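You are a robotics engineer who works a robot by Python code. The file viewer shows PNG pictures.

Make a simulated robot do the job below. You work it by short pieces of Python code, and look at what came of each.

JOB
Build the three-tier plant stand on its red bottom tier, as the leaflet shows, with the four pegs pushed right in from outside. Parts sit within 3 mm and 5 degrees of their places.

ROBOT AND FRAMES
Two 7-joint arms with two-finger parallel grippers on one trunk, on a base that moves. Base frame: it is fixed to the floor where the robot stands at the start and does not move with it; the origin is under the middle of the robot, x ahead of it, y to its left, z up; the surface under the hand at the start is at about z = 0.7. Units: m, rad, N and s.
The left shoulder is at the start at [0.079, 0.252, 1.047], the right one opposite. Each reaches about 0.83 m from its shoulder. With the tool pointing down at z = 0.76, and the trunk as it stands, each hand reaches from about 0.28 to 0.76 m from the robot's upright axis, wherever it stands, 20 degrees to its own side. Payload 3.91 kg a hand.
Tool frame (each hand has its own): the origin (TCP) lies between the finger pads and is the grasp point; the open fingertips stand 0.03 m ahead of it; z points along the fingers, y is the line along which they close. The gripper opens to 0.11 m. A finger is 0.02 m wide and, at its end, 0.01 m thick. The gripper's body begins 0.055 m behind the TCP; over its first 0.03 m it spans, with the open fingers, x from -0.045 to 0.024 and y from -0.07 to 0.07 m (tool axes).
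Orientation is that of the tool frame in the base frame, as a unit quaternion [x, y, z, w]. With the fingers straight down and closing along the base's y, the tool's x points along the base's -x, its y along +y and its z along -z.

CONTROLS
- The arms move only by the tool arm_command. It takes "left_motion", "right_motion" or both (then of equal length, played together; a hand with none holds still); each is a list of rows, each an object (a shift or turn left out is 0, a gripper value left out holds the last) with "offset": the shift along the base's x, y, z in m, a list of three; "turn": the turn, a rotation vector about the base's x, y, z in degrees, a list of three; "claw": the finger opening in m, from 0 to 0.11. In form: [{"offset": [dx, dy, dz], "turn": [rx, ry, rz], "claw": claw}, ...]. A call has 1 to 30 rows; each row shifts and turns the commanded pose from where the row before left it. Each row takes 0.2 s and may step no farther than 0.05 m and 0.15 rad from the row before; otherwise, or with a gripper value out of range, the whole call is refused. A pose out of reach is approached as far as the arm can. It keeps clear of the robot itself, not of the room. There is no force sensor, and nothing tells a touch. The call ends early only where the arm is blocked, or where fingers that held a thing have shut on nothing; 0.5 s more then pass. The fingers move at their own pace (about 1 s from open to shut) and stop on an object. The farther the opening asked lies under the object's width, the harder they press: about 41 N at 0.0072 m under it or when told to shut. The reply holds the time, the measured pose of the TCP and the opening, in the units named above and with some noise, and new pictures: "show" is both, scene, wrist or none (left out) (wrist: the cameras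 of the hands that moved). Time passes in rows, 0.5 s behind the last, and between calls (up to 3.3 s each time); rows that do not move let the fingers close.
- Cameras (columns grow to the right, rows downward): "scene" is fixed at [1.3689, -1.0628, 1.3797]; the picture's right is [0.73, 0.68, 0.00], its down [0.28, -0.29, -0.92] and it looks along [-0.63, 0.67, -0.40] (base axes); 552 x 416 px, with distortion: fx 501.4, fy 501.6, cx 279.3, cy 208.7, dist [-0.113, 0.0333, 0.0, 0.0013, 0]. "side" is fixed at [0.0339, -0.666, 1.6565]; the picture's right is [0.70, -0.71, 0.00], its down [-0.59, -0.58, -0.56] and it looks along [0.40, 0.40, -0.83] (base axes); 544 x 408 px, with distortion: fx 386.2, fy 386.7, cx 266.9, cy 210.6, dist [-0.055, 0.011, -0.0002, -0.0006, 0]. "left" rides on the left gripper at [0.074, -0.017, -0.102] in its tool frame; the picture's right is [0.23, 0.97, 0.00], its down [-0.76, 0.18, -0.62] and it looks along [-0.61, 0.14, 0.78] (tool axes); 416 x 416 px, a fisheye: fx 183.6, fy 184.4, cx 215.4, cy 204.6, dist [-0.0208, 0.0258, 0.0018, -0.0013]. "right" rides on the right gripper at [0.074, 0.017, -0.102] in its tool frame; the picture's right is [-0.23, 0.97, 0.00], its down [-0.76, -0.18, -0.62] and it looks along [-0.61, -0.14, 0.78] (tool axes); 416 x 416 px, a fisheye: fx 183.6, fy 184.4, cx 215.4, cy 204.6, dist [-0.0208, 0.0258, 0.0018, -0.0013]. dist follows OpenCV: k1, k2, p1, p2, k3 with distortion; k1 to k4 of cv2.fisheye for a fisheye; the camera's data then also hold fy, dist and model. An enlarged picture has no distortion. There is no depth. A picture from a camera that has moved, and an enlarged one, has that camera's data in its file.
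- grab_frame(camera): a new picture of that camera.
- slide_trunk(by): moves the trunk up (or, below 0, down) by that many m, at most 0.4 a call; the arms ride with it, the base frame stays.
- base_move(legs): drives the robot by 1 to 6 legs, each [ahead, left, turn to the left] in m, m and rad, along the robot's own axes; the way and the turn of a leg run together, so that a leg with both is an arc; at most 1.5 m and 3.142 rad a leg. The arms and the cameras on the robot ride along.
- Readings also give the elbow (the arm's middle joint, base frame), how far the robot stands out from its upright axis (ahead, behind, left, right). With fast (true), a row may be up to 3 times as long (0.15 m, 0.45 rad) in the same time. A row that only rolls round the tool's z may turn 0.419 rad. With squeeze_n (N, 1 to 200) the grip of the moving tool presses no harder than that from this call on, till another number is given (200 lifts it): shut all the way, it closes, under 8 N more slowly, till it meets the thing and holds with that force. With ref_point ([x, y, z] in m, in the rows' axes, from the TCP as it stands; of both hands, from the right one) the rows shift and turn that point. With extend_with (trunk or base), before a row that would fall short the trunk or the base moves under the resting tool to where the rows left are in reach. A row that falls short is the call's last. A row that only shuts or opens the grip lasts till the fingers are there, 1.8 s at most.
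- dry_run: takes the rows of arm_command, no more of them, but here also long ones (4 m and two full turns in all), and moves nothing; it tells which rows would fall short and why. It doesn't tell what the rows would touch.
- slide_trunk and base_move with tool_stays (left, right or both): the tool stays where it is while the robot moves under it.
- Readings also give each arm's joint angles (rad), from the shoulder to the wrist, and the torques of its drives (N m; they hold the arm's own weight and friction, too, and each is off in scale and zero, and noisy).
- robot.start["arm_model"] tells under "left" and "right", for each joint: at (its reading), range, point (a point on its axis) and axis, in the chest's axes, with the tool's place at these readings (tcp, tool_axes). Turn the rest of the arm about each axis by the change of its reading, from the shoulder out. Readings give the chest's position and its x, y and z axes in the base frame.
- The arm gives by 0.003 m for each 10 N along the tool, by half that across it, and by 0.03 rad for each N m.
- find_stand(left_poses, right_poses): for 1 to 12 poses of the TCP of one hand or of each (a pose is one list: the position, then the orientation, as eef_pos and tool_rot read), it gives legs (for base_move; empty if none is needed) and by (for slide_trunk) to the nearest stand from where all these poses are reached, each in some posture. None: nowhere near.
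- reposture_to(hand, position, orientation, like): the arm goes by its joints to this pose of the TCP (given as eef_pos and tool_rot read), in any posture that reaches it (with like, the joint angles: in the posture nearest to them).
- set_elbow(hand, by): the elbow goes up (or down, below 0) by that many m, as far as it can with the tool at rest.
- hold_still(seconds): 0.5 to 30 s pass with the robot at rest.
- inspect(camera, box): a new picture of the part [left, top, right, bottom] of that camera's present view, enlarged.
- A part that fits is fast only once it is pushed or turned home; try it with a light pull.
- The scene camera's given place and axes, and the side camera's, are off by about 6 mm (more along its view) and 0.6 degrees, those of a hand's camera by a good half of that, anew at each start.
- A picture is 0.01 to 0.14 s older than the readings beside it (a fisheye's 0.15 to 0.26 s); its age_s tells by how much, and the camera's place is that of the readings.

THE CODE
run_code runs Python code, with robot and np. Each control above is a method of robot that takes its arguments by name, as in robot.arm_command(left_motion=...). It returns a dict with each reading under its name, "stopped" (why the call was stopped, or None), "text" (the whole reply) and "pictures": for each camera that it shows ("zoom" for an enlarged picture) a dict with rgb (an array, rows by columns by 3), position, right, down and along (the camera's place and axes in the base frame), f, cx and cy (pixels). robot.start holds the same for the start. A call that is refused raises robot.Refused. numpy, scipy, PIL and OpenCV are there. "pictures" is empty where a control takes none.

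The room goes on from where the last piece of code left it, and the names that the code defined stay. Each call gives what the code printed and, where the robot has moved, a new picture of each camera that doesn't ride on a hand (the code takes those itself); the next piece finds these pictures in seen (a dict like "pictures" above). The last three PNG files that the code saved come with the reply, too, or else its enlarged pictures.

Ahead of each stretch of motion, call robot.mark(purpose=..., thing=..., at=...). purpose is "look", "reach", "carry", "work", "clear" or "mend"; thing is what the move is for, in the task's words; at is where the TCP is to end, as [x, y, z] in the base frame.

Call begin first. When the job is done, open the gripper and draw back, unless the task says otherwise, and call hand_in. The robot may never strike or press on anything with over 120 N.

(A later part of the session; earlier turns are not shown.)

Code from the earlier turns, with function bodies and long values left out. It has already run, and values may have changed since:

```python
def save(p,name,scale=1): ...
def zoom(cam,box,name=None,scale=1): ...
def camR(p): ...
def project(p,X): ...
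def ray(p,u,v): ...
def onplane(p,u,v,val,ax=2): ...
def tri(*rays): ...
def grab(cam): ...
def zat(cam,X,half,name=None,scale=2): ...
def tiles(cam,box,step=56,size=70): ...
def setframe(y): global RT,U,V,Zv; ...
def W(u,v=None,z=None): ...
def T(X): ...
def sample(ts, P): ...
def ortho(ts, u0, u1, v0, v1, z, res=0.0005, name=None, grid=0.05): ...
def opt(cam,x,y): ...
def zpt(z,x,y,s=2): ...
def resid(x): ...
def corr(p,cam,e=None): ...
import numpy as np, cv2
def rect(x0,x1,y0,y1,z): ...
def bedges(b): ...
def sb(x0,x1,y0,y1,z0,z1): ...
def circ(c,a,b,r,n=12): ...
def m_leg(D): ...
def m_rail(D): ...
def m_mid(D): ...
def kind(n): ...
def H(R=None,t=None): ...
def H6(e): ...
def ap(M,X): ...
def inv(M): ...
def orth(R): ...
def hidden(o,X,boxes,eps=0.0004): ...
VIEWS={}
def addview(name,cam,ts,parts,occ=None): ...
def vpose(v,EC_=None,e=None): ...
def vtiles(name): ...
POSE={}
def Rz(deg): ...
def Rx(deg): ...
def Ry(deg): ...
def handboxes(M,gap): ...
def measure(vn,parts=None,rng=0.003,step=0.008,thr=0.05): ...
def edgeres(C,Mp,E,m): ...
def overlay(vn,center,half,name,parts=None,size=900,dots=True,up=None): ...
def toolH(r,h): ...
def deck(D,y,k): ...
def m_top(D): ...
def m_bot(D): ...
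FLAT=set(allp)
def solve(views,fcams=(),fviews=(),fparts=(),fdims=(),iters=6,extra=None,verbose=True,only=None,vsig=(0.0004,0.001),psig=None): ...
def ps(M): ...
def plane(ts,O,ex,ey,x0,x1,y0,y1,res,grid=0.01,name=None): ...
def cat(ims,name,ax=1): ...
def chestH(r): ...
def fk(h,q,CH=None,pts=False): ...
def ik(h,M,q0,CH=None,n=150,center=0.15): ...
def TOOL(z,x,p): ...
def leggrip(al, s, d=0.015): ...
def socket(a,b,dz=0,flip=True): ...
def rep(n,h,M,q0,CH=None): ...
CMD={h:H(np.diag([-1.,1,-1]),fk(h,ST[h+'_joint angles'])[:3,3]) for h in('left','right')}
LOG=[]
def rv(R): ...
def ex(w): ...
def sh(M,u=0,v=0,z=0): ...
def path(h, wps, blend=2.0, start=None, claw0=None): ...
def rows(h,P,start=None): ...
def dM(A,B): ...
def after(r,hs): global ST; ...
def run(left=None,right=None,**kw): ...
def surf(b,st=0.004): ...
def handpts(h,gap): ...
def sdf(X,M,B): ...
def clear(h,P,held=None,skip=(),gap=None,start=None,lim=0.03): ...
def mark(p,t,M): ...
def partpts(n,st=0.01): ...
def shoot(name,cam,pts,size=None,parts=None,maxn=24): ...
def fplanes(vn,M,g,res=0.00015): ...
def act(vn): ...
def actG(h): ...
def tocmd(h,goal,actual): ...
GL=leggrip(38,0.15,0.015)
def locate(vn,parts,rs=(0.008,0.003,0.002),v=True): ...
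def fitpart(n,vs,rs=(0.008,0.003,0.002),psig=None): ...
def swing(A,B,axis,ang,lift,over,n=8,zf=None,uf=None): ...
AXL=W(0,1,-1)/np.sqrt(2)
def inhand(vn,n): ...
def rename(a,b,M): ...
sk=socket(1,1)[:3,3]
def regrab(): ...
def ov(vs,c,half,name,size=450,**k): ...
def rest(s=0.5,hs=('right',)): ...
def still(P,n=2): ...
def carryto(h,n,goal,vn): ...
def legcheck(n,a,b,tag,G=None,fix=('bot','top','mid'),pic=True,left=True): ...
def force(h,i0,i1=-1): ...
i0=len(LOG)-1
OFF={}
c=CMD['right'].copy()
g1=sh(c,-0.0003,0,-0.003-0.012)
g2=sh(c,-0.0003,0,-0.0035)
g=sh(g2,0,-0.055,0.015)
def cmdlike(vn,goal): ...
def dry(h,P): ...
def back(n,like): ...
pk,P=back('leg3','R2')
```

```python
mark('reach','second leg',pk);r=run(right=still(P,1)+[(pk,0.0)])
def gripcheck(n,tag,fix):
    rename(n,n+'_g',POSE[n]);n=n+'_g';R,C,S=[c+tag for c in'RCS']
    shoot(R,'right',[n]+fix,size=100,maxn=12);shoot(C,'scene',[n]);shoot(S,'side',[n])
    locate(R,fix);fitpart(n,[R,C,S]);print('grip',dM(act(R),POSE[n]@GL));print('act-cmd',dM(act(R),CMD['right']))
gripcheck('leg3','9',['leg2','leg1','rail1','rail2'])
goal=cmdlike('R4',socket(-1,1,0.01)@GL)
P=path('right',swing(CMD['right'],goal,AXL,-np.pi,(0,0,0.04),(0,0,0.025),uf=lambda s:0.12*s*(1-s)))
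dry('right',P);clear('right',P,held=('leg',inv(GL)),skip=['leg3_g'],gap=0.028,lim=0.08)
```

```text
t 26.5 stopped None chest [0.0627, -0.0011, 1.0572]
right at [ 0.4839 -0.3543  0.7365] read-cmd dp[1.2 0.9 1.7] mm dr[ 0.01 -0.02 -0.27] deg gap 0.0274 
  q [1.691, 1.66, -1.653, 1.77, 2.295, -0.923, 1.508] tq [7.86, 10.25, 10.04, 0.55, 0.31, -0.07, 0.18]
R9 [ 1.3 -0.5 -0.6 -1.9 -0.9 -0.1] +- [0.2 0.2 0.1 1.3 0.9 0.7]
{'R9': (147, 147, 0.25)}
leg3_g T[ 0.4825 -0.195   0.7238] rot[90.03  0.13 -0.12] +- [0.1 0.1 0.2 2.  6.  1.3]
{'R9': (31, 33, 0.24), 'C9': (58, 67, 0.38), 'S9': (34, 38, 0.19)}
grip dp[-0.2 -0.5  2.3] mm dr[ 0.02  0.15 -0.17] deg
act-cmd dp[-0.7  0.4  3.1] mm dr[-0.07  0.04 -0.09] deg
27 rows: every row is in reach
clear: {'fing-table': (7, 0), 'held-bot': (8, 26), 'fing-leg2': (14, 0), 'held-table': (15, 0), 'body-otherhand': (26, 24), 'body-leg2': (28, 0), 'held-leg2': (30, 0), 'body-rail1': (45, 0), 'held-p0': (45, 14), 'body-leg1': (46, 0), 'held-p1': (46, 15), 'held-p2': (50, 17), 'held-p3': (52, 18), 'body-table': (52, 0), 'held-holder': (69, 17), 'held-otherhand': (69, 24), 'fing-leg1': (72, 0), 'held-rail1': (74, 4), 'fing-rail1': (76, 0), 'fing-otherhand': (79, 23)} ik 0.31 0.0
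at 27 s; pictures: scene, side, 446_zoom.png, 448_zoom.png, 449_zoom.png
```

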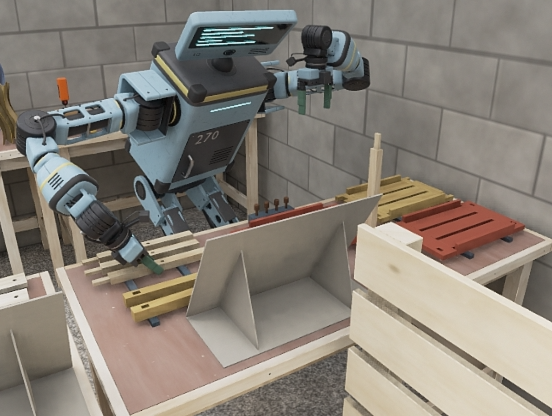

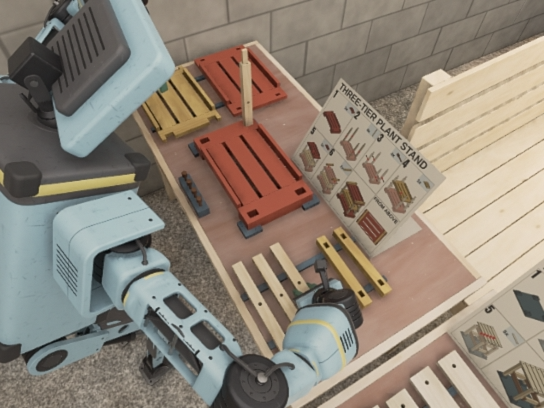

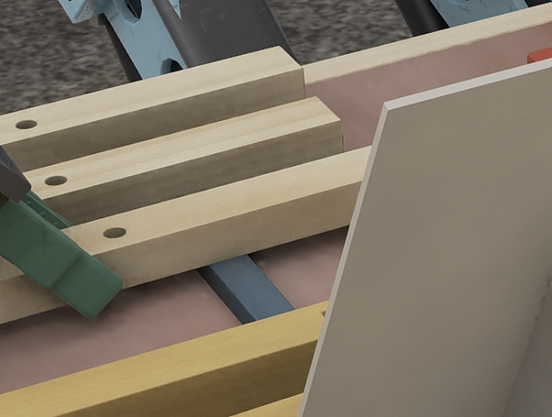

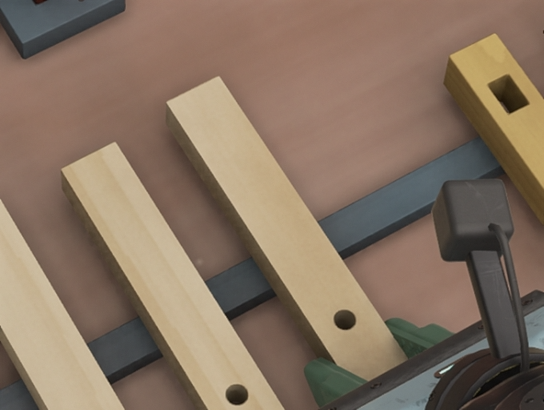

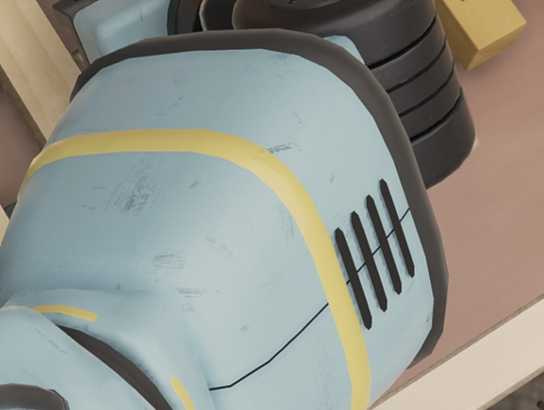

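```python
def gmeas(vn,n,G0):
    G=inv(POSE[n])@act(vn);return H(G0[:3,:3],G[:3,3])
G3=gmeas('R9','leg3_g',GL)
goal=cmdlike('R4',socket(-1,1,0.008)@G3)
P=path('right',swing(CMD['right'],goal,AXL,-np.pi,(0,0,0.04),(0,0,0.025),uf=lambda s:0.14*s*(1-s)))
assert dry('right',P)
mark('carry','second leg',goal);r=run(right=still(P))
def legcheck(n,a,b,tag,G=None,fix=('bot','top','mid'),pic=True,left=True):
    G=GL if G is None else G;sk=socket(a,b)[:3,3];R,S,C,L=[c+tag for c in'RSCL']
    POSE[n]=actG('right')@inv(G)
    shoot(R,'right',[n,*fix],size=90,maxn=14);shoot(S,'side',[n]);shoot(C,'scene',[n]);vs=[R,S,C]
    locate(R,list(fix),rs=(0.012,0.006,0.003,0.002));POSE[n]=act(R)@inv(G);fitpart(n,vs)
    print('to socket',dM(POSE[n],socket(a,b)));print('grip',dM(act(R),POSE[n]@G));print('act-cmd',dM(act(R),CMD['right']))
    if pic: ov([R,S,C],sk+[0,0,0.005],0.04,'a.png')
rename('leg3_g','leg3_h',POSE['leg3_g']);legcheck('leg3_h',-1,1,'10',G3)
```

```text
27 rows: every row is in reach
t 32.4 stopped None chest [0.0625, -0.0011, 1.0579]
right at [0.4769 0.2302 0.9114] read-cmd dp[ 0.5  0.7 -1.7] mm dr[ 0.17  0.17 -0.24] deg gap 0.0274 
  q [2.046, 0.368, -1.504, 1.77, 1.375, -0.712, 0.138] tq [26.3, 0.48, 13.25, 0.9, 0.09, 0.7, 0.14]
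R10 [ 2.3  0.6  1.  -1.7 -0.3 -1.8] +- [0.2 0.1 0.1 0.3 0.3 0.3]
{'R10': (377, 384, 0.29)}
leg3_h T[0.4757 0.2455 0.7529] rot[  -0.43   -0.04 -179.68] +- [0.1 0.2 0.1 0.9 0.6 6.6]
{'R10': (35, 35, 0.41), 'S10': (53, 54, 0.25), 'C10': (55, 63, 0.75)}
to socket dp[-1.6  1.   5.7] mm dr[0.43 0.04 0.36] deg
grip dp[-0.1  0.3  0.1] mm dr[-0.1   0.06 -0.32] deg
act-cmd dp[-0.4  1.  -0.4] mm dr[ 0.3   0.14 -0.12] deg
at 32 s; pictures: scene, side, a.png
```

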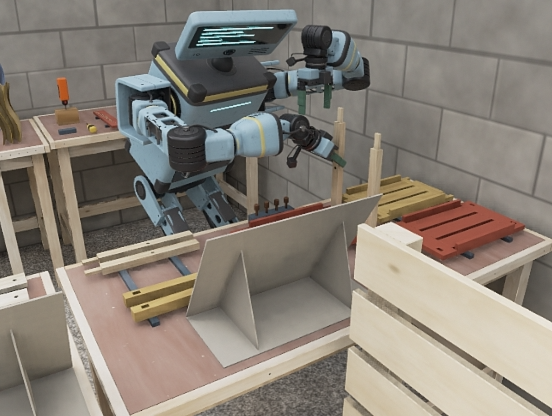

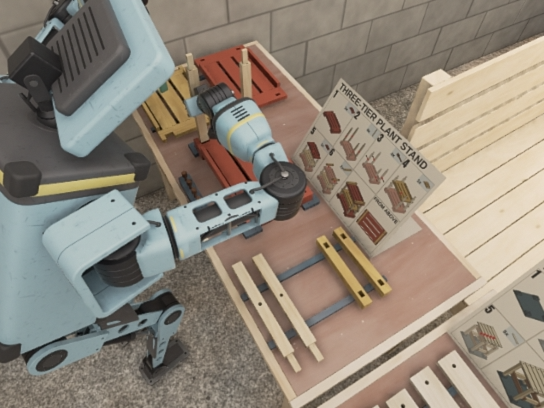

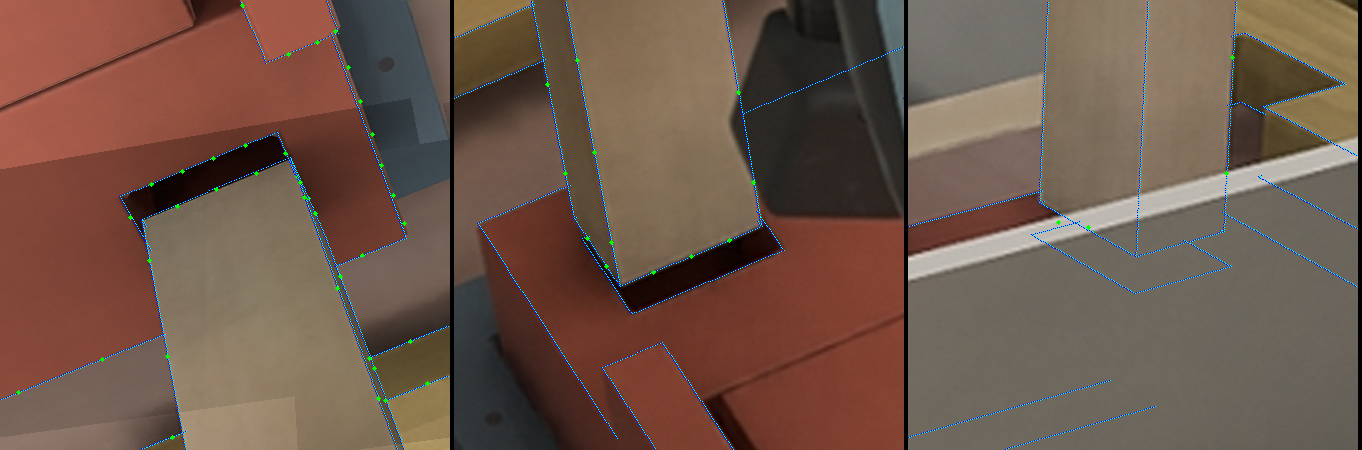

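```python
def enter(n,a,b,vn,thing):
    g0=carryto('right',n,socket(a,b,0.003),vn);g=carryto('right',n,socket(a,b,-0.004),vn)
    mark('carry',thing,g);run(right=still([(g0,0.0)]+path('right',[(g,0.004)],blend=0,start=g0)))
enter('leg3_h',-1,1,'R10','second leg');print('force',force('right',-2))
rename('leg3_h','leg3_i',POSE['leg3_h']);legcheck('leg3_i',-1,1,'11',G3)
```

```text
t 33.5 stopped None chest [0.0626, -0.0011, 1.0579]
right at [0.4778 0.2321 0.9029] read-cmd dp[ 0.1  2.4 -0.7] mm dr[-0.09  0.16  0.4 ] deg gap 0.0274 
  q [2.035, 0.36, -1.513, 1.758, 1.367, -0.712, 0.133] tq [26.06, 0.35, 13.17, 0.91, 0.06, 0.68, 0.08]
force [ 0.1  0.4 -0.4]
R11 [ 1.9 -0.4  1.1 -0.4 -0.2  0.2] +- [0.2 0.1 0.1 0.3 0.3 0.3]
{'R11': (369, 374, 0.27)}
leg3_i T[0.4769 0.2448 0.7435] rot[   0.35    0.04 -179.53] +- [0.1 0.2 0.1 1.  0.6 6.6]
{'R11': (29, 29, 0.18), 'S11': (47, 49, 0.32), 'C11': (59, 61, 0.6)}
to socket dp[-0.5  0.3 -3.7] mm dr[-0.35 -0.04  0.52] deg
grip dp[-0.1  0.2  0.2] mm dr[-0.07  0.11 -0.45] deg
act-cmd dp[-0.8  2.2  0. ] mm dr[-0.01  0.15  0.27] deg
at 34 s; pictures: scene, side, a.png
```

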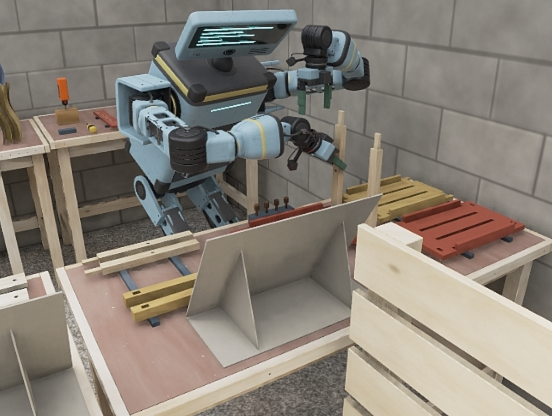

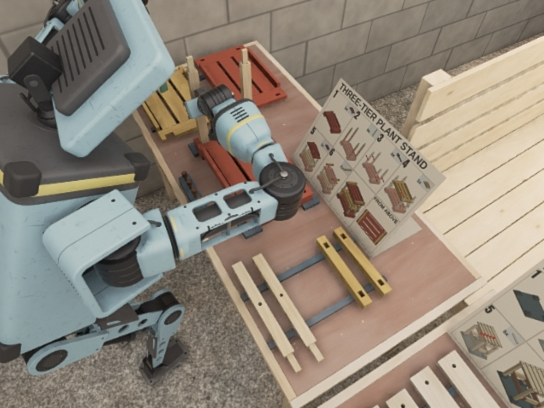

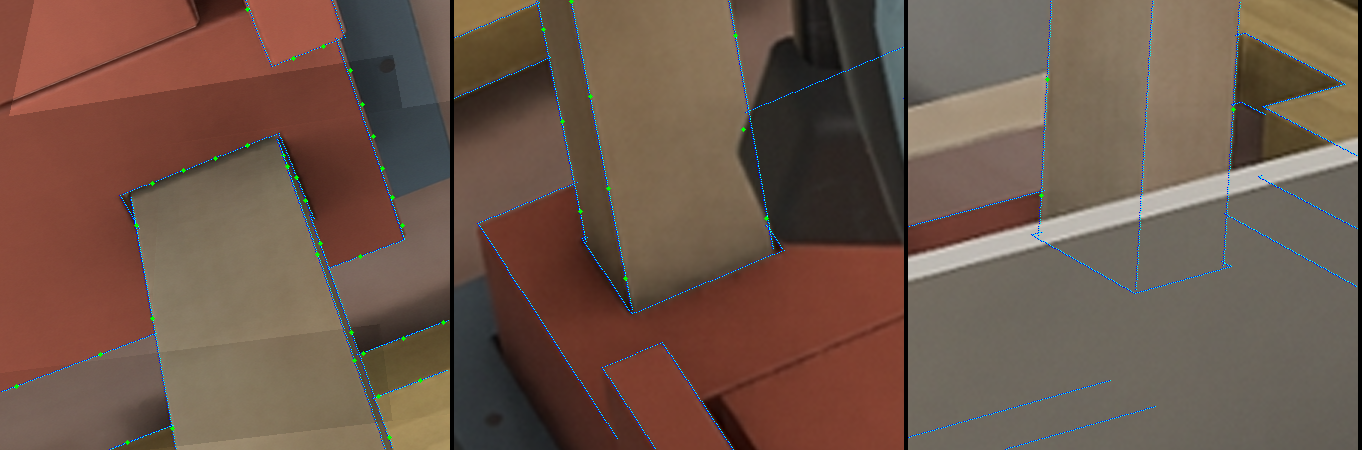

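```python
i0=len(LOG)-1
g=carryto('right','leg3_i',socket(-1,1,-0.0332),'R11')
g=H(CMD['right'][:3,:3],g[:3,3])
mark('work','second leg',g);r=run(right=still(path('right',[(g,0.01),(sh(g,0,0,-0.02),0.007)],blend=0),1));print('force',force('right',i0))
if not r['stopped']:
    r=run(right=still(path('right',[(sh(g,0,0,0.002),0.011)],blend=0)));print('force',force('right',i0))
rename('leg3_i','leg3_p',POSE['leg3_i']);legcheck('leg3_p',-1,1,'12',G3)
```

```text
t 35.1 stopped None chest [0.06, -0.0009, 1.0596]
right at [0.4785 0.2307 0.8719] read-cmd dp[ 0.3  2.4 17.9] mm dr[ 1.75 -0.15  0.41] deg gap 0.0274 
  q [1.974, 0.374, -1.546, 1.752, 1.309, -0.634, 0.115] tq [5.17, 3.01, -9.39, -0.77, 0.12, -3.72, -0.04]
force [  1.5  17.7 -45.5]
t 36.0 stopped None chest [0.0627, -0.0, 1.0588]
right at [0.4764 0.2294 0.875 ] read-cmd dp[-1.9  1.1 -1. ] mm dr[ 0.63 -0.    0.19] deg gap 0.0274 
  q [1.986, 0.372, -1.539, 1.761, 1.311, -0.665, 0.131] tq [25.95, 1.19, 12.57, 1.35, 0.21, 0.21, 0.08]
force [-1.1 -4.2  0.1]
R12 [ 3.3 -0.2  1.4 -0.5  0.6 -0.6] +- [0.1 0.1 0.1 0.3 0.3 0.3]
{'R12': (363, 371, 0.3)}
leg3_p T[0.4771 0.2432 0.7171] rot[ -0.05   0.18 179.95] +- [0.1 0.2 0.1 1.1 0.6 7. ]
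{'R12': (25, 27, 0.7), 'S12': (50, 50, 0.47), 'C12': (58, 58, 0.87)}
to socket dp[ -0.2  -1.4 -30.1] mm dr[ 0.05 -0.18 -0.  ] deg
grip dp[ 0.2  0.4 -0.5] mm dr[ 0.26  0.15 -0.04] deg
act-cmd dp[-1.2  1.   0.4] mm dr[0.72 0.05 0.16] deg
at 36 s; pictures: scene, side, a.png
```

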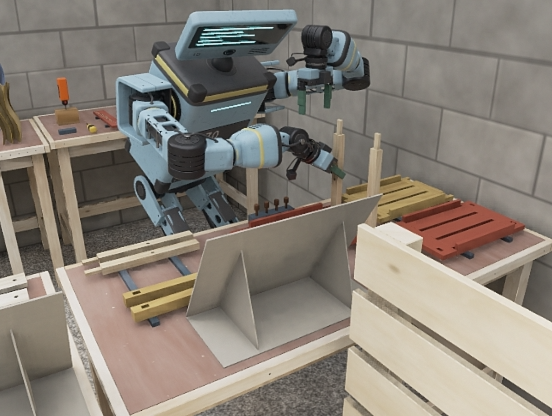

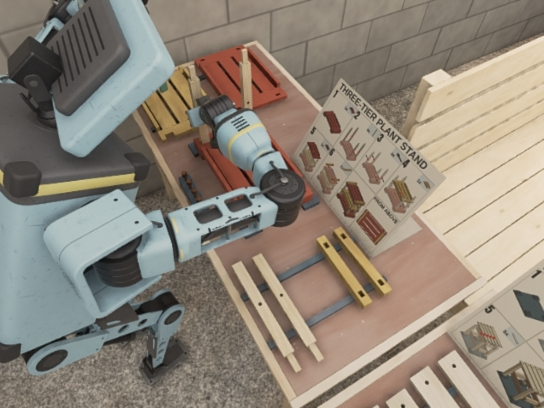

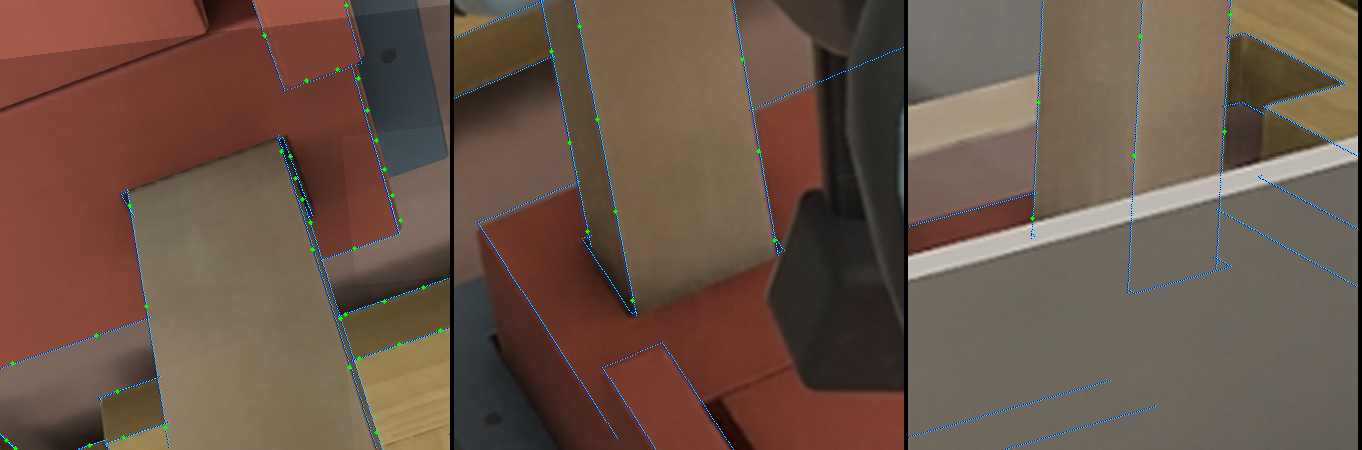

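```python
g2=sh(CMD['right'],0,0.0005,-0.006)
mark('work','second leg',g2);r=run(right=path('right',[(g2,0.008)],blend=0))
def letgo(thing):
    g2=CMD['right'].copy();g=sh(g2,0,-0.055,0.015)
    mark('clear',thing,g);r=run(right=[(g2,0.046)]+path('right',[(g,0.03)],claw0=0.046,blend=1))
letgo('second leg')
rename('leg3_p','leg3_s',socket(-1,1,-0.0331))
POSE['bot_0']=POSE['bot'].copy();FLAT.add('bot_0')
def freeze(n,new):
    POSE[new]=POSE[n].copy()
    if n in FLAT:FLAT.add(new)
    for v in VIEWS.values():
        if n in v['parts']:
            v['parts'][v['parts'].index(n)]=new
            if n in v['M']:v['M'][new]=v['M'].pop(n)
freeze('bot','bot_0')
shoot('S13','side',['leg4_s','leg3_s','bot']);shoot('C13','scene',['leg4_s','leg3_s']);fitpart('bot',['S13'],rs=(0.003,0.002));fitpart(['leg4_s','leg3_s'],['S13','C13'])
print(dM(POSE['bot'],POSE['bot_0']))
print('to socket',dM(POSE['leg3_s'],socket(-1,1)),dM(POSE['leg4_s'],socket(1,1)))
ov(['S13','C13'],sk+[0,0,0.15],0.2,'a.png',size=600,dots=False,parts=['leg4_s','leg3_s'])
pk,P=back('leg2','R9');pk=sh(pk,0,0,0.001);P=[(sh(M,0,0,0.001),c) for M,c in P];ok=dry('right',P);clear('right',P)
```

```text
t 36.5 stopped None chest [0.0625, -0.0002, 1.0589]
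right at [0.4779 0.2298 0.873 ] read-cmd dp[-0.3  1.   3. ] mm dr[0.61 0.14 0.26] deg gap 0.0274 
  q [1.981, 0.368, -1.539, 1.752, 1.318, -0.663, 0.12] tq [22.34, 1.17, 9.78, 0.33, -0.02, -0.1, -0.2]
t 38.0 stopped None chest [0.0632, -0.0006, 1.0566]
right at [0.4785 0.1764 0.883 ] read-cmd dp[ 0.2  2.6 -2. ] mm dr[-0.09 -0.1   0.19] deg gap 0.0464 
  q [2.009, 0.529, -1.539, 1.906, 1.353, -0.677, 0.11] tq [23.89, 1.13, 12.75, 0.96, 0.11, 0.57, 0.05]
bot T[0.5573 0.0794 0.7467] rot[0.   0.   0.12] +- [0.4 0.5 0.7 0.7]
{'S13': (71, 80, 0.32)}
leg4_s T[0.637  0.2439 0.7144] rot[ -0.08   0.02 179.96] +- [0.2 0.3 0.1 1.2 0.9 7.4]
leg3_s T[0.4769 0.2433 0.7141] rot[  0.02   0.02 179.83] +- [0.2 0.3 0.1 1.2 0.8 7.4]
{'S13': (115, 118, 0.25), 'C13': (111, 113, 0.55)}
dp[ 0.1 -0.  -0.5] mm dr[0.   0.   0.16] deg
to socket dp[ -0.1  -1.  -32.6] mm dr[-0.02 -0.02 -0.29] deg dp[  0.   -0.7 -32.3] mm dr[ 0.08 -0.02 -0.16] deg
27 rows: every row is in reach
clear: {'fing-table': (2, 26), 'fing-leg1': (6, 26), 'fing-leg2': (8, 26), 'body-leg2': (15, 26), 'body-leg1': (25, 26)} ik 0.14 0.0
at 38 s; pictures: scene, side, a.png
```

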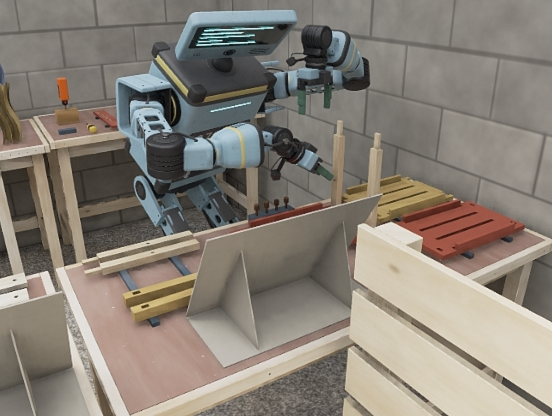

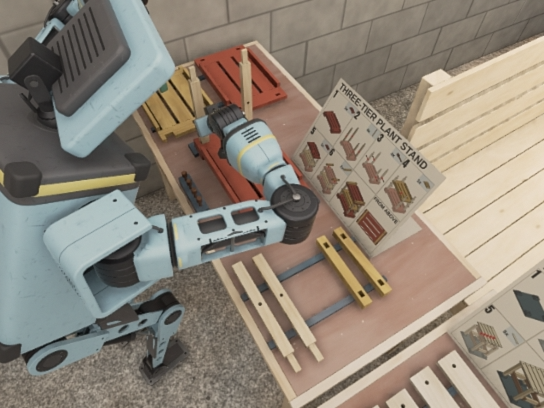

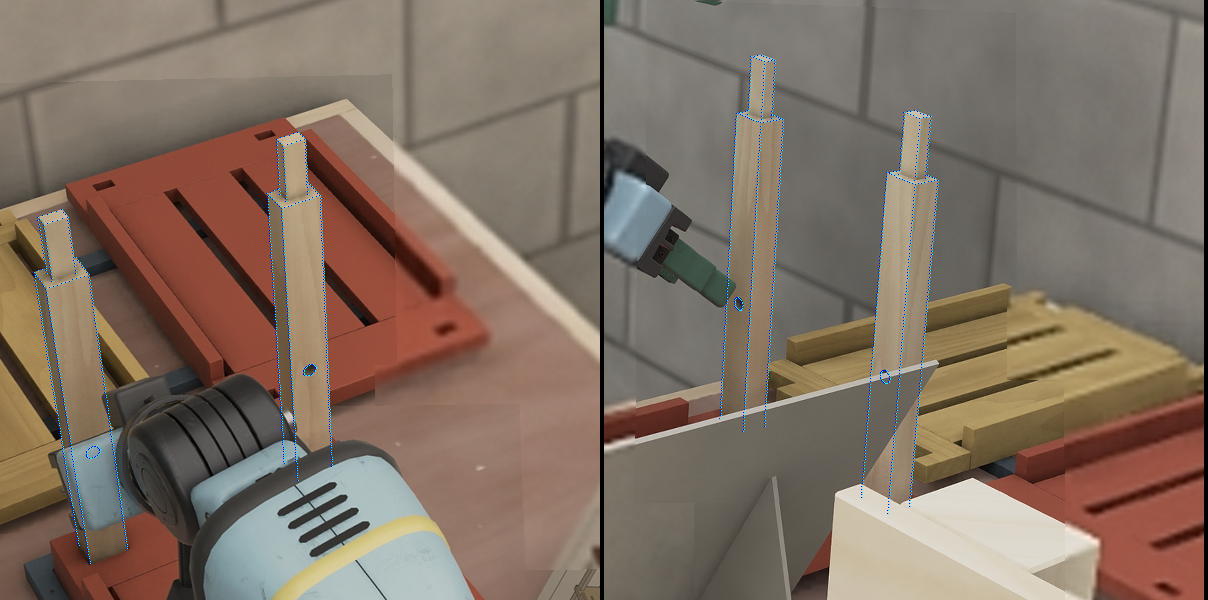

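```python
def fitflat(n,vs,z,rs=(0.003,0.002),fv=(),only=None):
    for rg in rs:
        for vn in vs:measure(vn,only or [n],rng=rg if vn[0] in'RL' else rg/2.5)
        solve(vs,fparts=[n],fviews=fv,vsig=(0.003,0.005),only=only or [n],verbose=rg==rs[-1],iters=4,extra=lambda ec,ve,po,di:[(po[n][2,3]-z)/1e-5])
ZB=POSE['bot_0'][2,3];fitflat('bot',['S13'],ZB)
def back(n,like,dz=0,ub=0.0):
    pk=sh(cmdlike(like,POSE[n]@GL),0,0,dz)
    w=swing(CMD['right'],pk,AXL,np.pi,(0,0,0),(0,0,0.05),zf=lambda s:0.1*s*(1-s),uf=lambda s:ub*s*(1-s))[1:]
    P=path('right',w);return pk,P
pk,P=back('leg2','R9',0.0015,0.15);assert dry('right',P)
mark('reach','third leg',pk);r=run(right=still(P,1)+[(pk,0.0)])
gripcheck('leg2','14',['leg1','rail1','rail2']);G2=gmeas('R14','leg2_g',GL)
goal=cmdlike('R10',socket(1,-1,0.008)@G2)
P=path('right',swing(CMD['right'],goal,AXL,-np.pi,(0,0,0.04),(0,0,0.02)))
dry('right',P);clear('right',P,held=('leg',inv(G2)),skip=['leg2_g'],gap=0.028,lim=0.08);save(grab('right'),'a.png')
```

```text
bot T[0.5572 0.0789 0.7472] rot[0.   0.   0.11] +- [0.1 0.2 0.  0.6]
{'S13': (69, 80, 0.3)}
27 rows: every row is in reach
t 44.2 stopped None chest [0.0632, -0.0015, 1.0565]
right at [ 0.4266 -0.3602  0.7351] read-cmd dp[1.1 0.5 1.1] mm dr[-0.1  -0.07 -0.09] deg gap 0.0273 
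  q [1.593, 1.798, -1.651, 1.929, 2.311, -0.836, 1.438] tq [5.43, 11.3, 8.94, 0.36, 0.46, -0.16, 0.03]
R14 [ 1.9 -1.  -0.2 -0.7 -1.2  0.8] +- [0.3 0.3 0.2 1.7 1.4 0.8]
{'R14': (80, 81, 0.38)}
leg2_g T[ 0.4263 -0.2009  0.7237] rot[89.97  0.08  0.14] +- [0.1 0.1 0.1 2.  6.1 1.4]
{'R14': (31, 34, 0.28), 'C14': (65, 72, 0.45), 'S14': (31, 32, 0.22)}
grip dp[-0.3 -0.2  0.6] mm dr[-0.08 -0.14 -0.23] deg
act-cmd dp[0.9 0.3 2.2] mm dr[-0.18 -0.03 -0.12] deg
27 rows: every row is in reach
clear: {'fing-table': (6, 0), 'held-bot': (8, 26), 'held-table': (13, 0), 'fing-leg1': (15, 0), 'body-leg1': (28, 0), 'held-leg1': (31, 1), 'body-table': (51, 0), 'held-leaflet': (68, 26)} ik 0.44 0.0
at 44 s; pictures: scene, side, a.png
```

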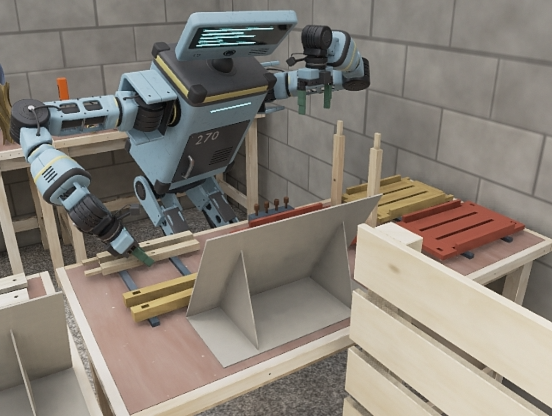

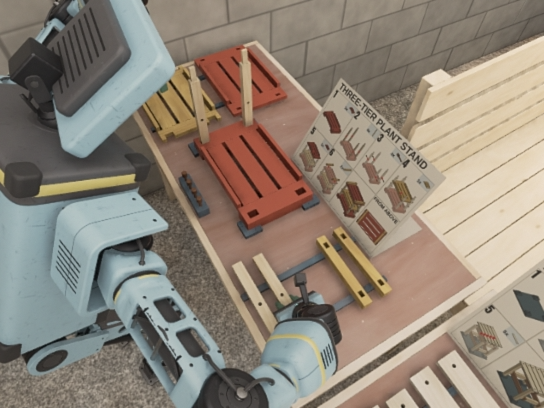

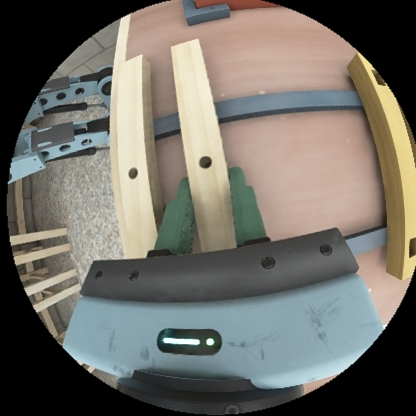

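```python
mark('carry','third leg',goal);r=run(right=still(P))
FX=('bot','leg4_s','leg3_s','mid')
rename('leg2_g','leg2_h',POSE['leg2_g']);legcheck('leg2_h',1,-1,'15',G2,fix=FX)
```

```text
t 50.1 stopped None chest [0.0622, -0.0013, 1.0582]
right at [ 0.6383 -0.0986  0.9148] read-cmd dp[ 0.1  0.7 -0.3] mm dr[ 0.09  0.07 -0.25] deg gap 0.0273 
  q [1.902, 1.042, -1.26, 1.562, 2.152, -1.068, -0.969] tq [23.14, 3.1, 12.67, 0.85, 0.58, 0.34, 0.14]
R15 [ 3.1  0.7  2.4 -2.  -0.3  0.2] +- [0.2 0.2 0.2 0.4 0.3 0.6]
{'R15': (301, 323, 0.41)}
leg2_h T[ 0.6388 -0.0869  0.7561] rot[   0.21    0.32 -179.85] +- [0.1 0.2 0.1 0.8 0.7 6.7]
{'R15': (29, 31, 0.47), 'S15': (47, 47, 0.38), 'C15': (51, 53, 0.74)}
to socket dp[ 1.3 -1.   8.9] mm dr[-0.21 -0.33  0.04] deg
grip dp[-0.1 -0.1  0.8] mm dr[ 0.06  0.18 -0.15] deg
act-cmd dp[0.  0.5 1.3] mm dr[ 0.15 -0.   -0.23] deg
at 50 s; pictures: scene, side, a.png
```

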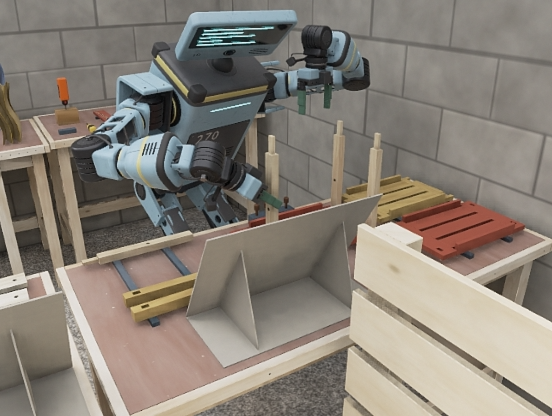

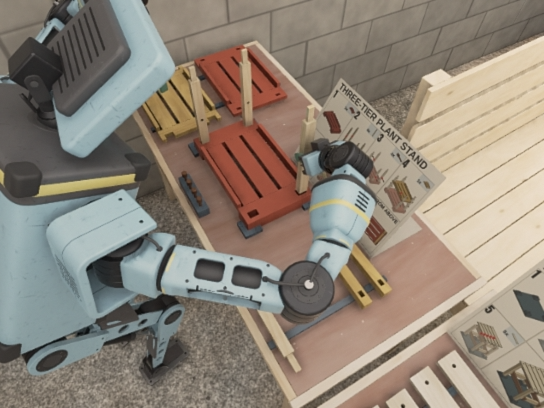

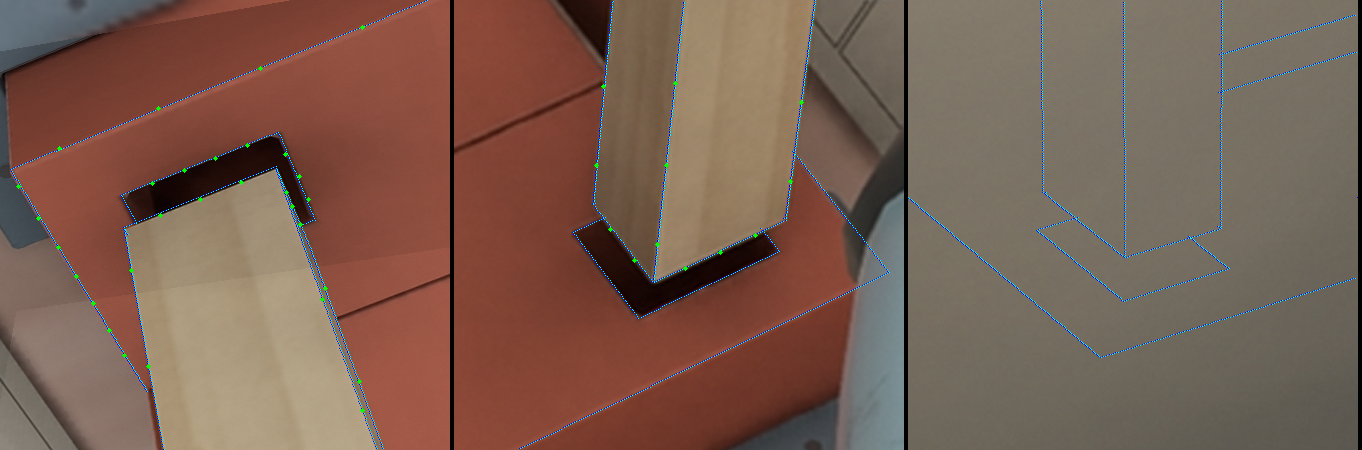

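```python
def enter(n,a,b,vn,thing):
    c=CMD['right'];d=socket(a,b,0.003)[:3,3]-POSE[n][:3,3];g0=H(c[:3,:3],c[:3,3]+d);g=sh(g0,0,0,-0.007)
    mark('carry',thing,g);run(right=still([(g0,0.0)]+path('right',[(g,0.004)],blend=0,start=g0)))
enter('leg2_h',1,-1,'R15','third leg');print('force',force('right',-2))
rename('leg2_h','leg2_i',POSE['leg2_h']);legcheck('leg2_i',1,-1,'16',G2,fix=FX)
```

```text
t 51.2 stopped None chest [0.0622, -0.0013, 1.0582]
right at [ 0.6371 -0.0969  0.9015] read-cmd dp[ 0.3  1.5 -0.8] mm dr[ 0.09  0.07 -0.25] deg gap 0.0273 
  q [1.876, 1.042, -1.262, 1.569, 2.143, -1.047, -0.979] tq [23.28, 4.66, 12.42, 1.09, 0.7, 0.38, 0.14]
force [-0.3 -0.9  0.9]
R16 [ 3.3  0.   1.2 -1.1  1.  -1.5] +- [0.2 0.2 0.2 0.4 0.3 0.6]
{'R16': (298, 310, 0.49)}
leg2_i T[ 0.637  -0.085   0.7439] rot[   0.16    0.37 -179.91] +- [0.2 0.2 0.1 0.9 0.8 7.3]
{'R16': (28, 29, 0.39), 'S16': (38, 38, 0.33), 'C16': (50, 50, 0.65)}
to socket dp[-0.5  0.9 -3.3] mm dr[-0.16 -0.37 -0.02] deg
grip dp[0.  0.1 0.2] mm dr[-0.02  0.28 -0.06] deg
act-cmd dp[-0.5  1.4  1.4] mm dr[ 0.13  0.05 -0.2 ] deg
at 51 s; pictures: scene, side, a.png
```

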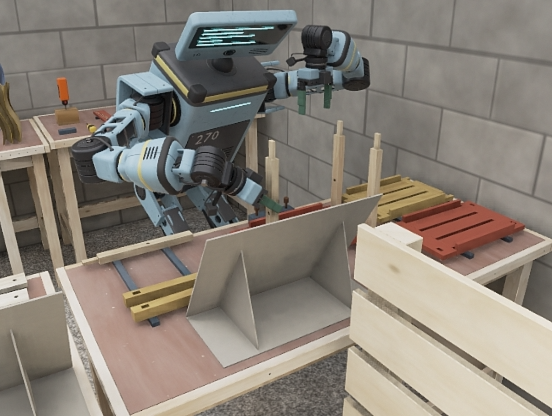

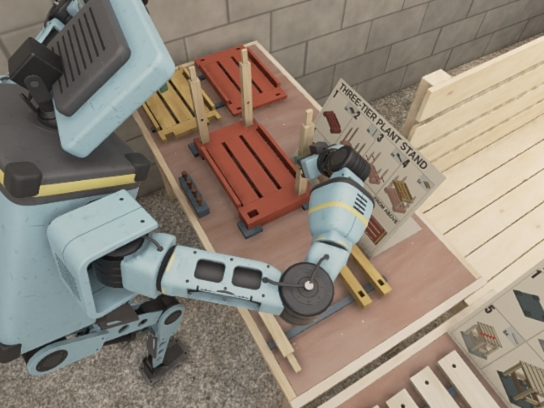

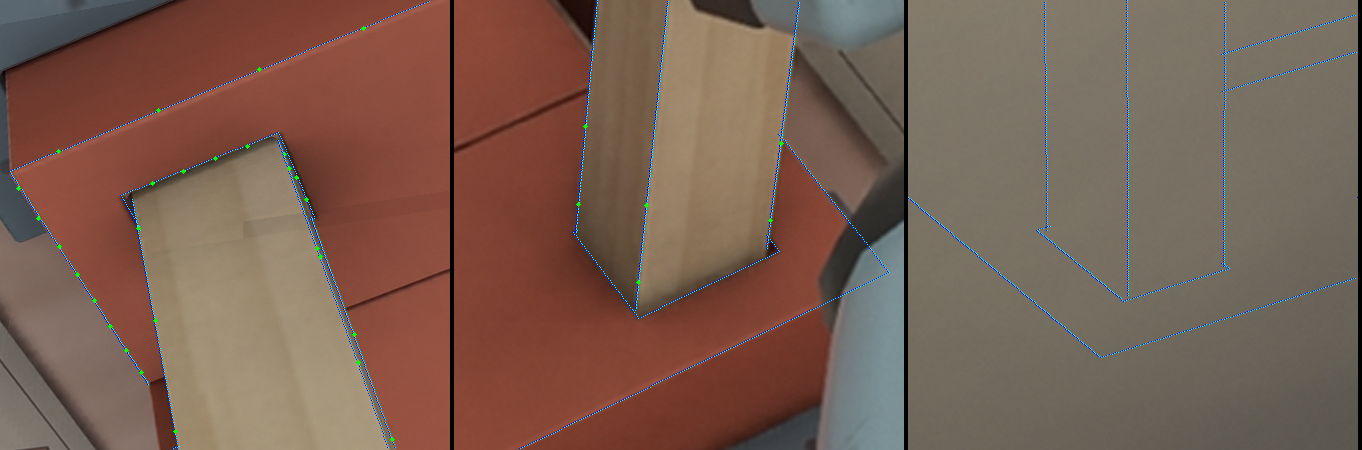

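```python
def seat(n,a,b,thing):
    c=CMD['right'];d=socket(a,b,-0.0332)[:3,3]-POSE[n][:3,3];d[:2]*=0.7;g=H(c[:3,:3],c[:3,3]+d)
    mark('work',thing,g);r=run(right=path('right',[(g,0.01),(sh(g,0,0,-0.008),0.008)],blend=0)+[(sh(g,0,0,-0.002),0.0)]);print('force',force('right',-2))
    print('went down',(LOG[-2]['G']['right']-LOG[-1]['G']['right'])[2,3],'of',-d[2]);return r
r=seat('leg2_i',1,-1,'third leg');assert not r['stopped']
letgo('third leg')
rename('leg2_i','leg2_s',socket(1,-1,-0.0331))
shoot('S17','side',['leg2_s','bot']);shoot('C17','scene',['leg2_s']);fitflat('bot',['S17'],ZB);fitpart(['leg2_s'],['S17','C17'])
print('to socket',dM(POSE['leg2_s'],socket(1,-1)))
ov(['S17','C17'],socket(1,-1)[:3,3]+[0,0,0.15],0.2,'a.png',size=500,dots=False,parts=['leg2_s'])
pk,P=back('leg1','R14',0.0005);ok=dry('right',P);clear('right',P)
```

```text
t 52.5 stopped None chest [0.0627, 0.0, 1.0589]
right at [ 0.6377 -0.0965  0.8725] read-cmd dp[0.5 2.5 2.1] mm dr[ 0.2   0.05 -0.36] deg gap 0.0273 
  q [1.827, 1.035, -1.285, 1.55, 2.154, -1.004, -1.04] tq [16.77, 3.66, 7.53, 0.83, -0.04, 0.11, -0.12]
force [  1.3   4.5 -11. ]
went down 0.03049999999999997 of 0.029875283560944266
t 54.0 stopped None chest [0.0629, -0.0001, 1.0589]
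right at [ 0.6378 -0.1536  0.8849] read-cmd dp[ 0.7  0.3 -0.5] mm dr[ 0.08  0.14 -0.03] deg gap 0.0464 
  q [1.803, 1.131, -1.222, 1.525, 2.215, -1.11, -1.129] tq [20.66, 5.78, 12.12, 0.74, 0.65, 0.17, 0.07]
bot T[0.5571 0.0789 0.7472] rot[0.   0.   0.05] +- [0.1 0.1 0.  0.4]
{'S17': (174, 175, 0.2)}
leg2_s T[ 0.6371 -0.0865  0.7142] rot[   0.02    0.   -179.93] +- [0.4 0.3 0.1 1.3 1.5 7.5]
{'S17': (50, 50, 0.29), 'C17': (45, 45, 0.51)}
to socket dp[ -0.2  -0.4 -33.1] mm dr[-0.02 -0.    0.02] deg
27 rows: every row is in reach
clear: {'fing-table': (3, 26), 'fing-leg1': (8, 25), 'body-leg1': (16, 26)} ik 0.34 0.0
at 54 s; pictures: scene, side, a.png
```

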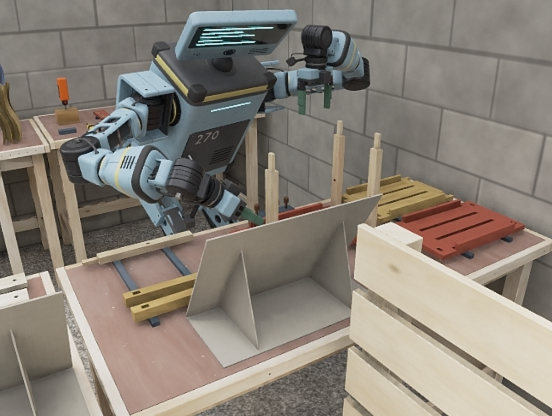

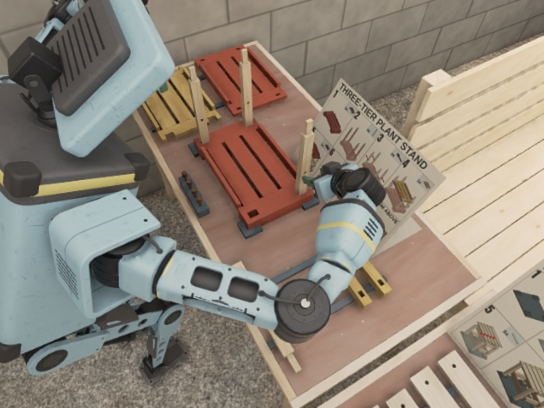

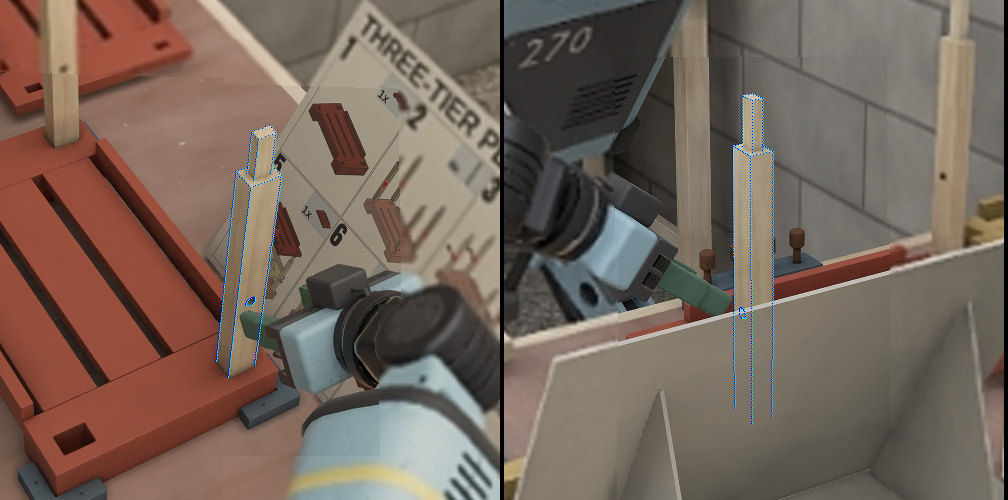

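```python
mark('reach','fourth leg',pk);r=run(right=still(P,1)+[(pk,0.0)])
rename('leg1','leg1_g',POSE['leg1'])
shoot('R18','right',['leg1_g'],size=100);shoot('C18','scene',['leg1_g']);shoot('S18','side',['leg1_g'])
fitpart('leg1_g',['C18','S18']);locate('R18',['leg1_g']);print('grip',dM(act('R18'),POSE['leg1_g']@GL));G1=gmeas('R18','leg1_g',GL)
goal=cmdlike('R15',socket(-1,-1,0.008)@G1)
P=path('right',swing(CMD['right'],goal,AXL,-np.pi,(0,0,0.04),(0,0,0.02),uf=lambda s:0.1*s*(1-s)))
dry('right',P);clear('right',P,held=('leg',inv(G1)),skip=['leg1_g'],gap=0.028,lim=0.08);save(grab('right'),'a.png')
```

```text
t 60.4 stopped None chest [0.0628, -0.0001, 1.0594]
right at [ 0.3658 -0.355   0.7353] read-cmd dp[-0.1 -0.4  1.3] mm dr[-0.04 -0.09 -0.2 ] deg gap 0.0271 
  q [1.424, 1.922, -1.641, 2.094, 2.361, -0.703, 1.328] tq [3.04, 14.1, 7.36, 0.59, 0.48, -0.18, -0.01]
leg1_g T[ 0.3659 -0.1948  0.7237] rot[89.99  0.21 -0.27] +- [0.2 0.1 0.2 2.3 6.6 1.9]
{'C18': (65, 75, 0.47), 'S18': (32, 35, 0.17)}
R18 [ 0.1 -0.4  0.6 -0.1  0.2  2.5] +- [0.6 0.5 0.8 4.1 4.5 1.9]
{'R18': (31, 34, 0.25)}
grip dp[-0.2 -1.1  1.5] mm dr[-0.04 -0.23  0.1 ] deg
27 rows: every row is in reach
clear: {'fing-table': (6, 0), 'held-bot': (7, 26), 'held-table': (12, 0), 'body-table': (51, 0)} ik 0.2 0.0
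at 60 s; pictures: scene, side, a.png
```

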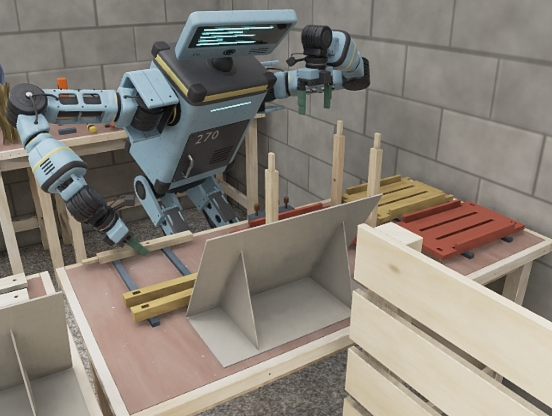

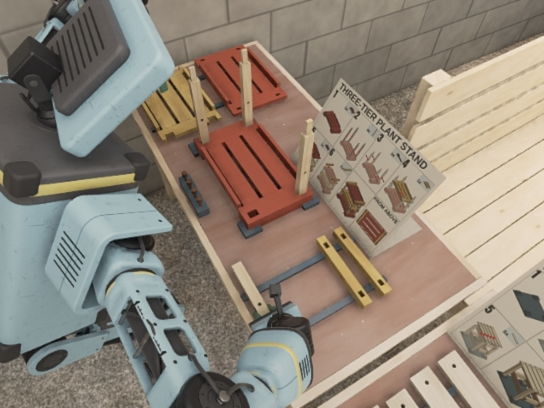

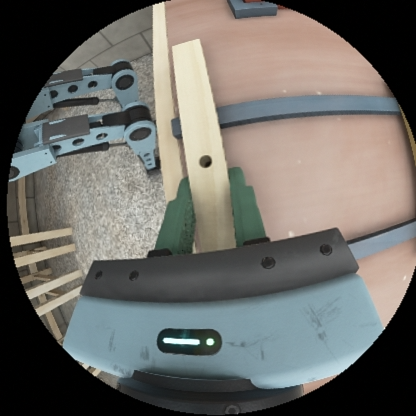

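```python
mark('carry','fourth leg',goal);r=run(right=still(P))
FX=('bot','leg4_s','leg3_s','leg2_s','mid')
rename('leg1_g','leg1_h',POSE['leg1_g']);legcheck('leg1_h',-1,-1,'19',G1,fix=FX)
```

```text
t 66.3 stopped None chest [0.0629, -0.0001, 1.0586]
right at [ 0.4781 -0.098   0.9125] read-cmd dp[ 0.6  1.9 -1.8] mm dr[ 0.01 -0.06 -0.12] deg gap 0.0271 
  q [1.827, 1.377, -1.274, 2.227, 2.021, -0.812, -0.672] tq [13.92, 5.34, 11.01, 0.55, 0.45, 0.54, 0.15]
R19 [ 2.8  0.9  0.9 -1.8  0.9 -0.4] +- [0.2 0.3 0.1 0.5 0.4 0.6]
{'R19': (246, 262, 0.4)}
leg1_h T[ 0.4766 -0.0862  0.7543] rot[   0.09   -0.09 -179.54] +- [0.1 0.2 0.1 0.7 0.5 6.4]
{'R19': (34, 35, 0.25), 'S19': (49, 49, 0.23), 'C19': (60, 63, 0.54)}
to socket dp[-0.7 -0.   7. ] mm dr[-0.09  0.09  0.41] deg
grip dp[-0.1  0.5  0.1] mm dr[ 0.08 -0.14 -0.38] deg
act-cmd dp[-0.4  1.2  0.4] mm dr[ 0.14 -0.06 -0.2 ] deg
at 66 s; pictures: scene, side, a.png
```

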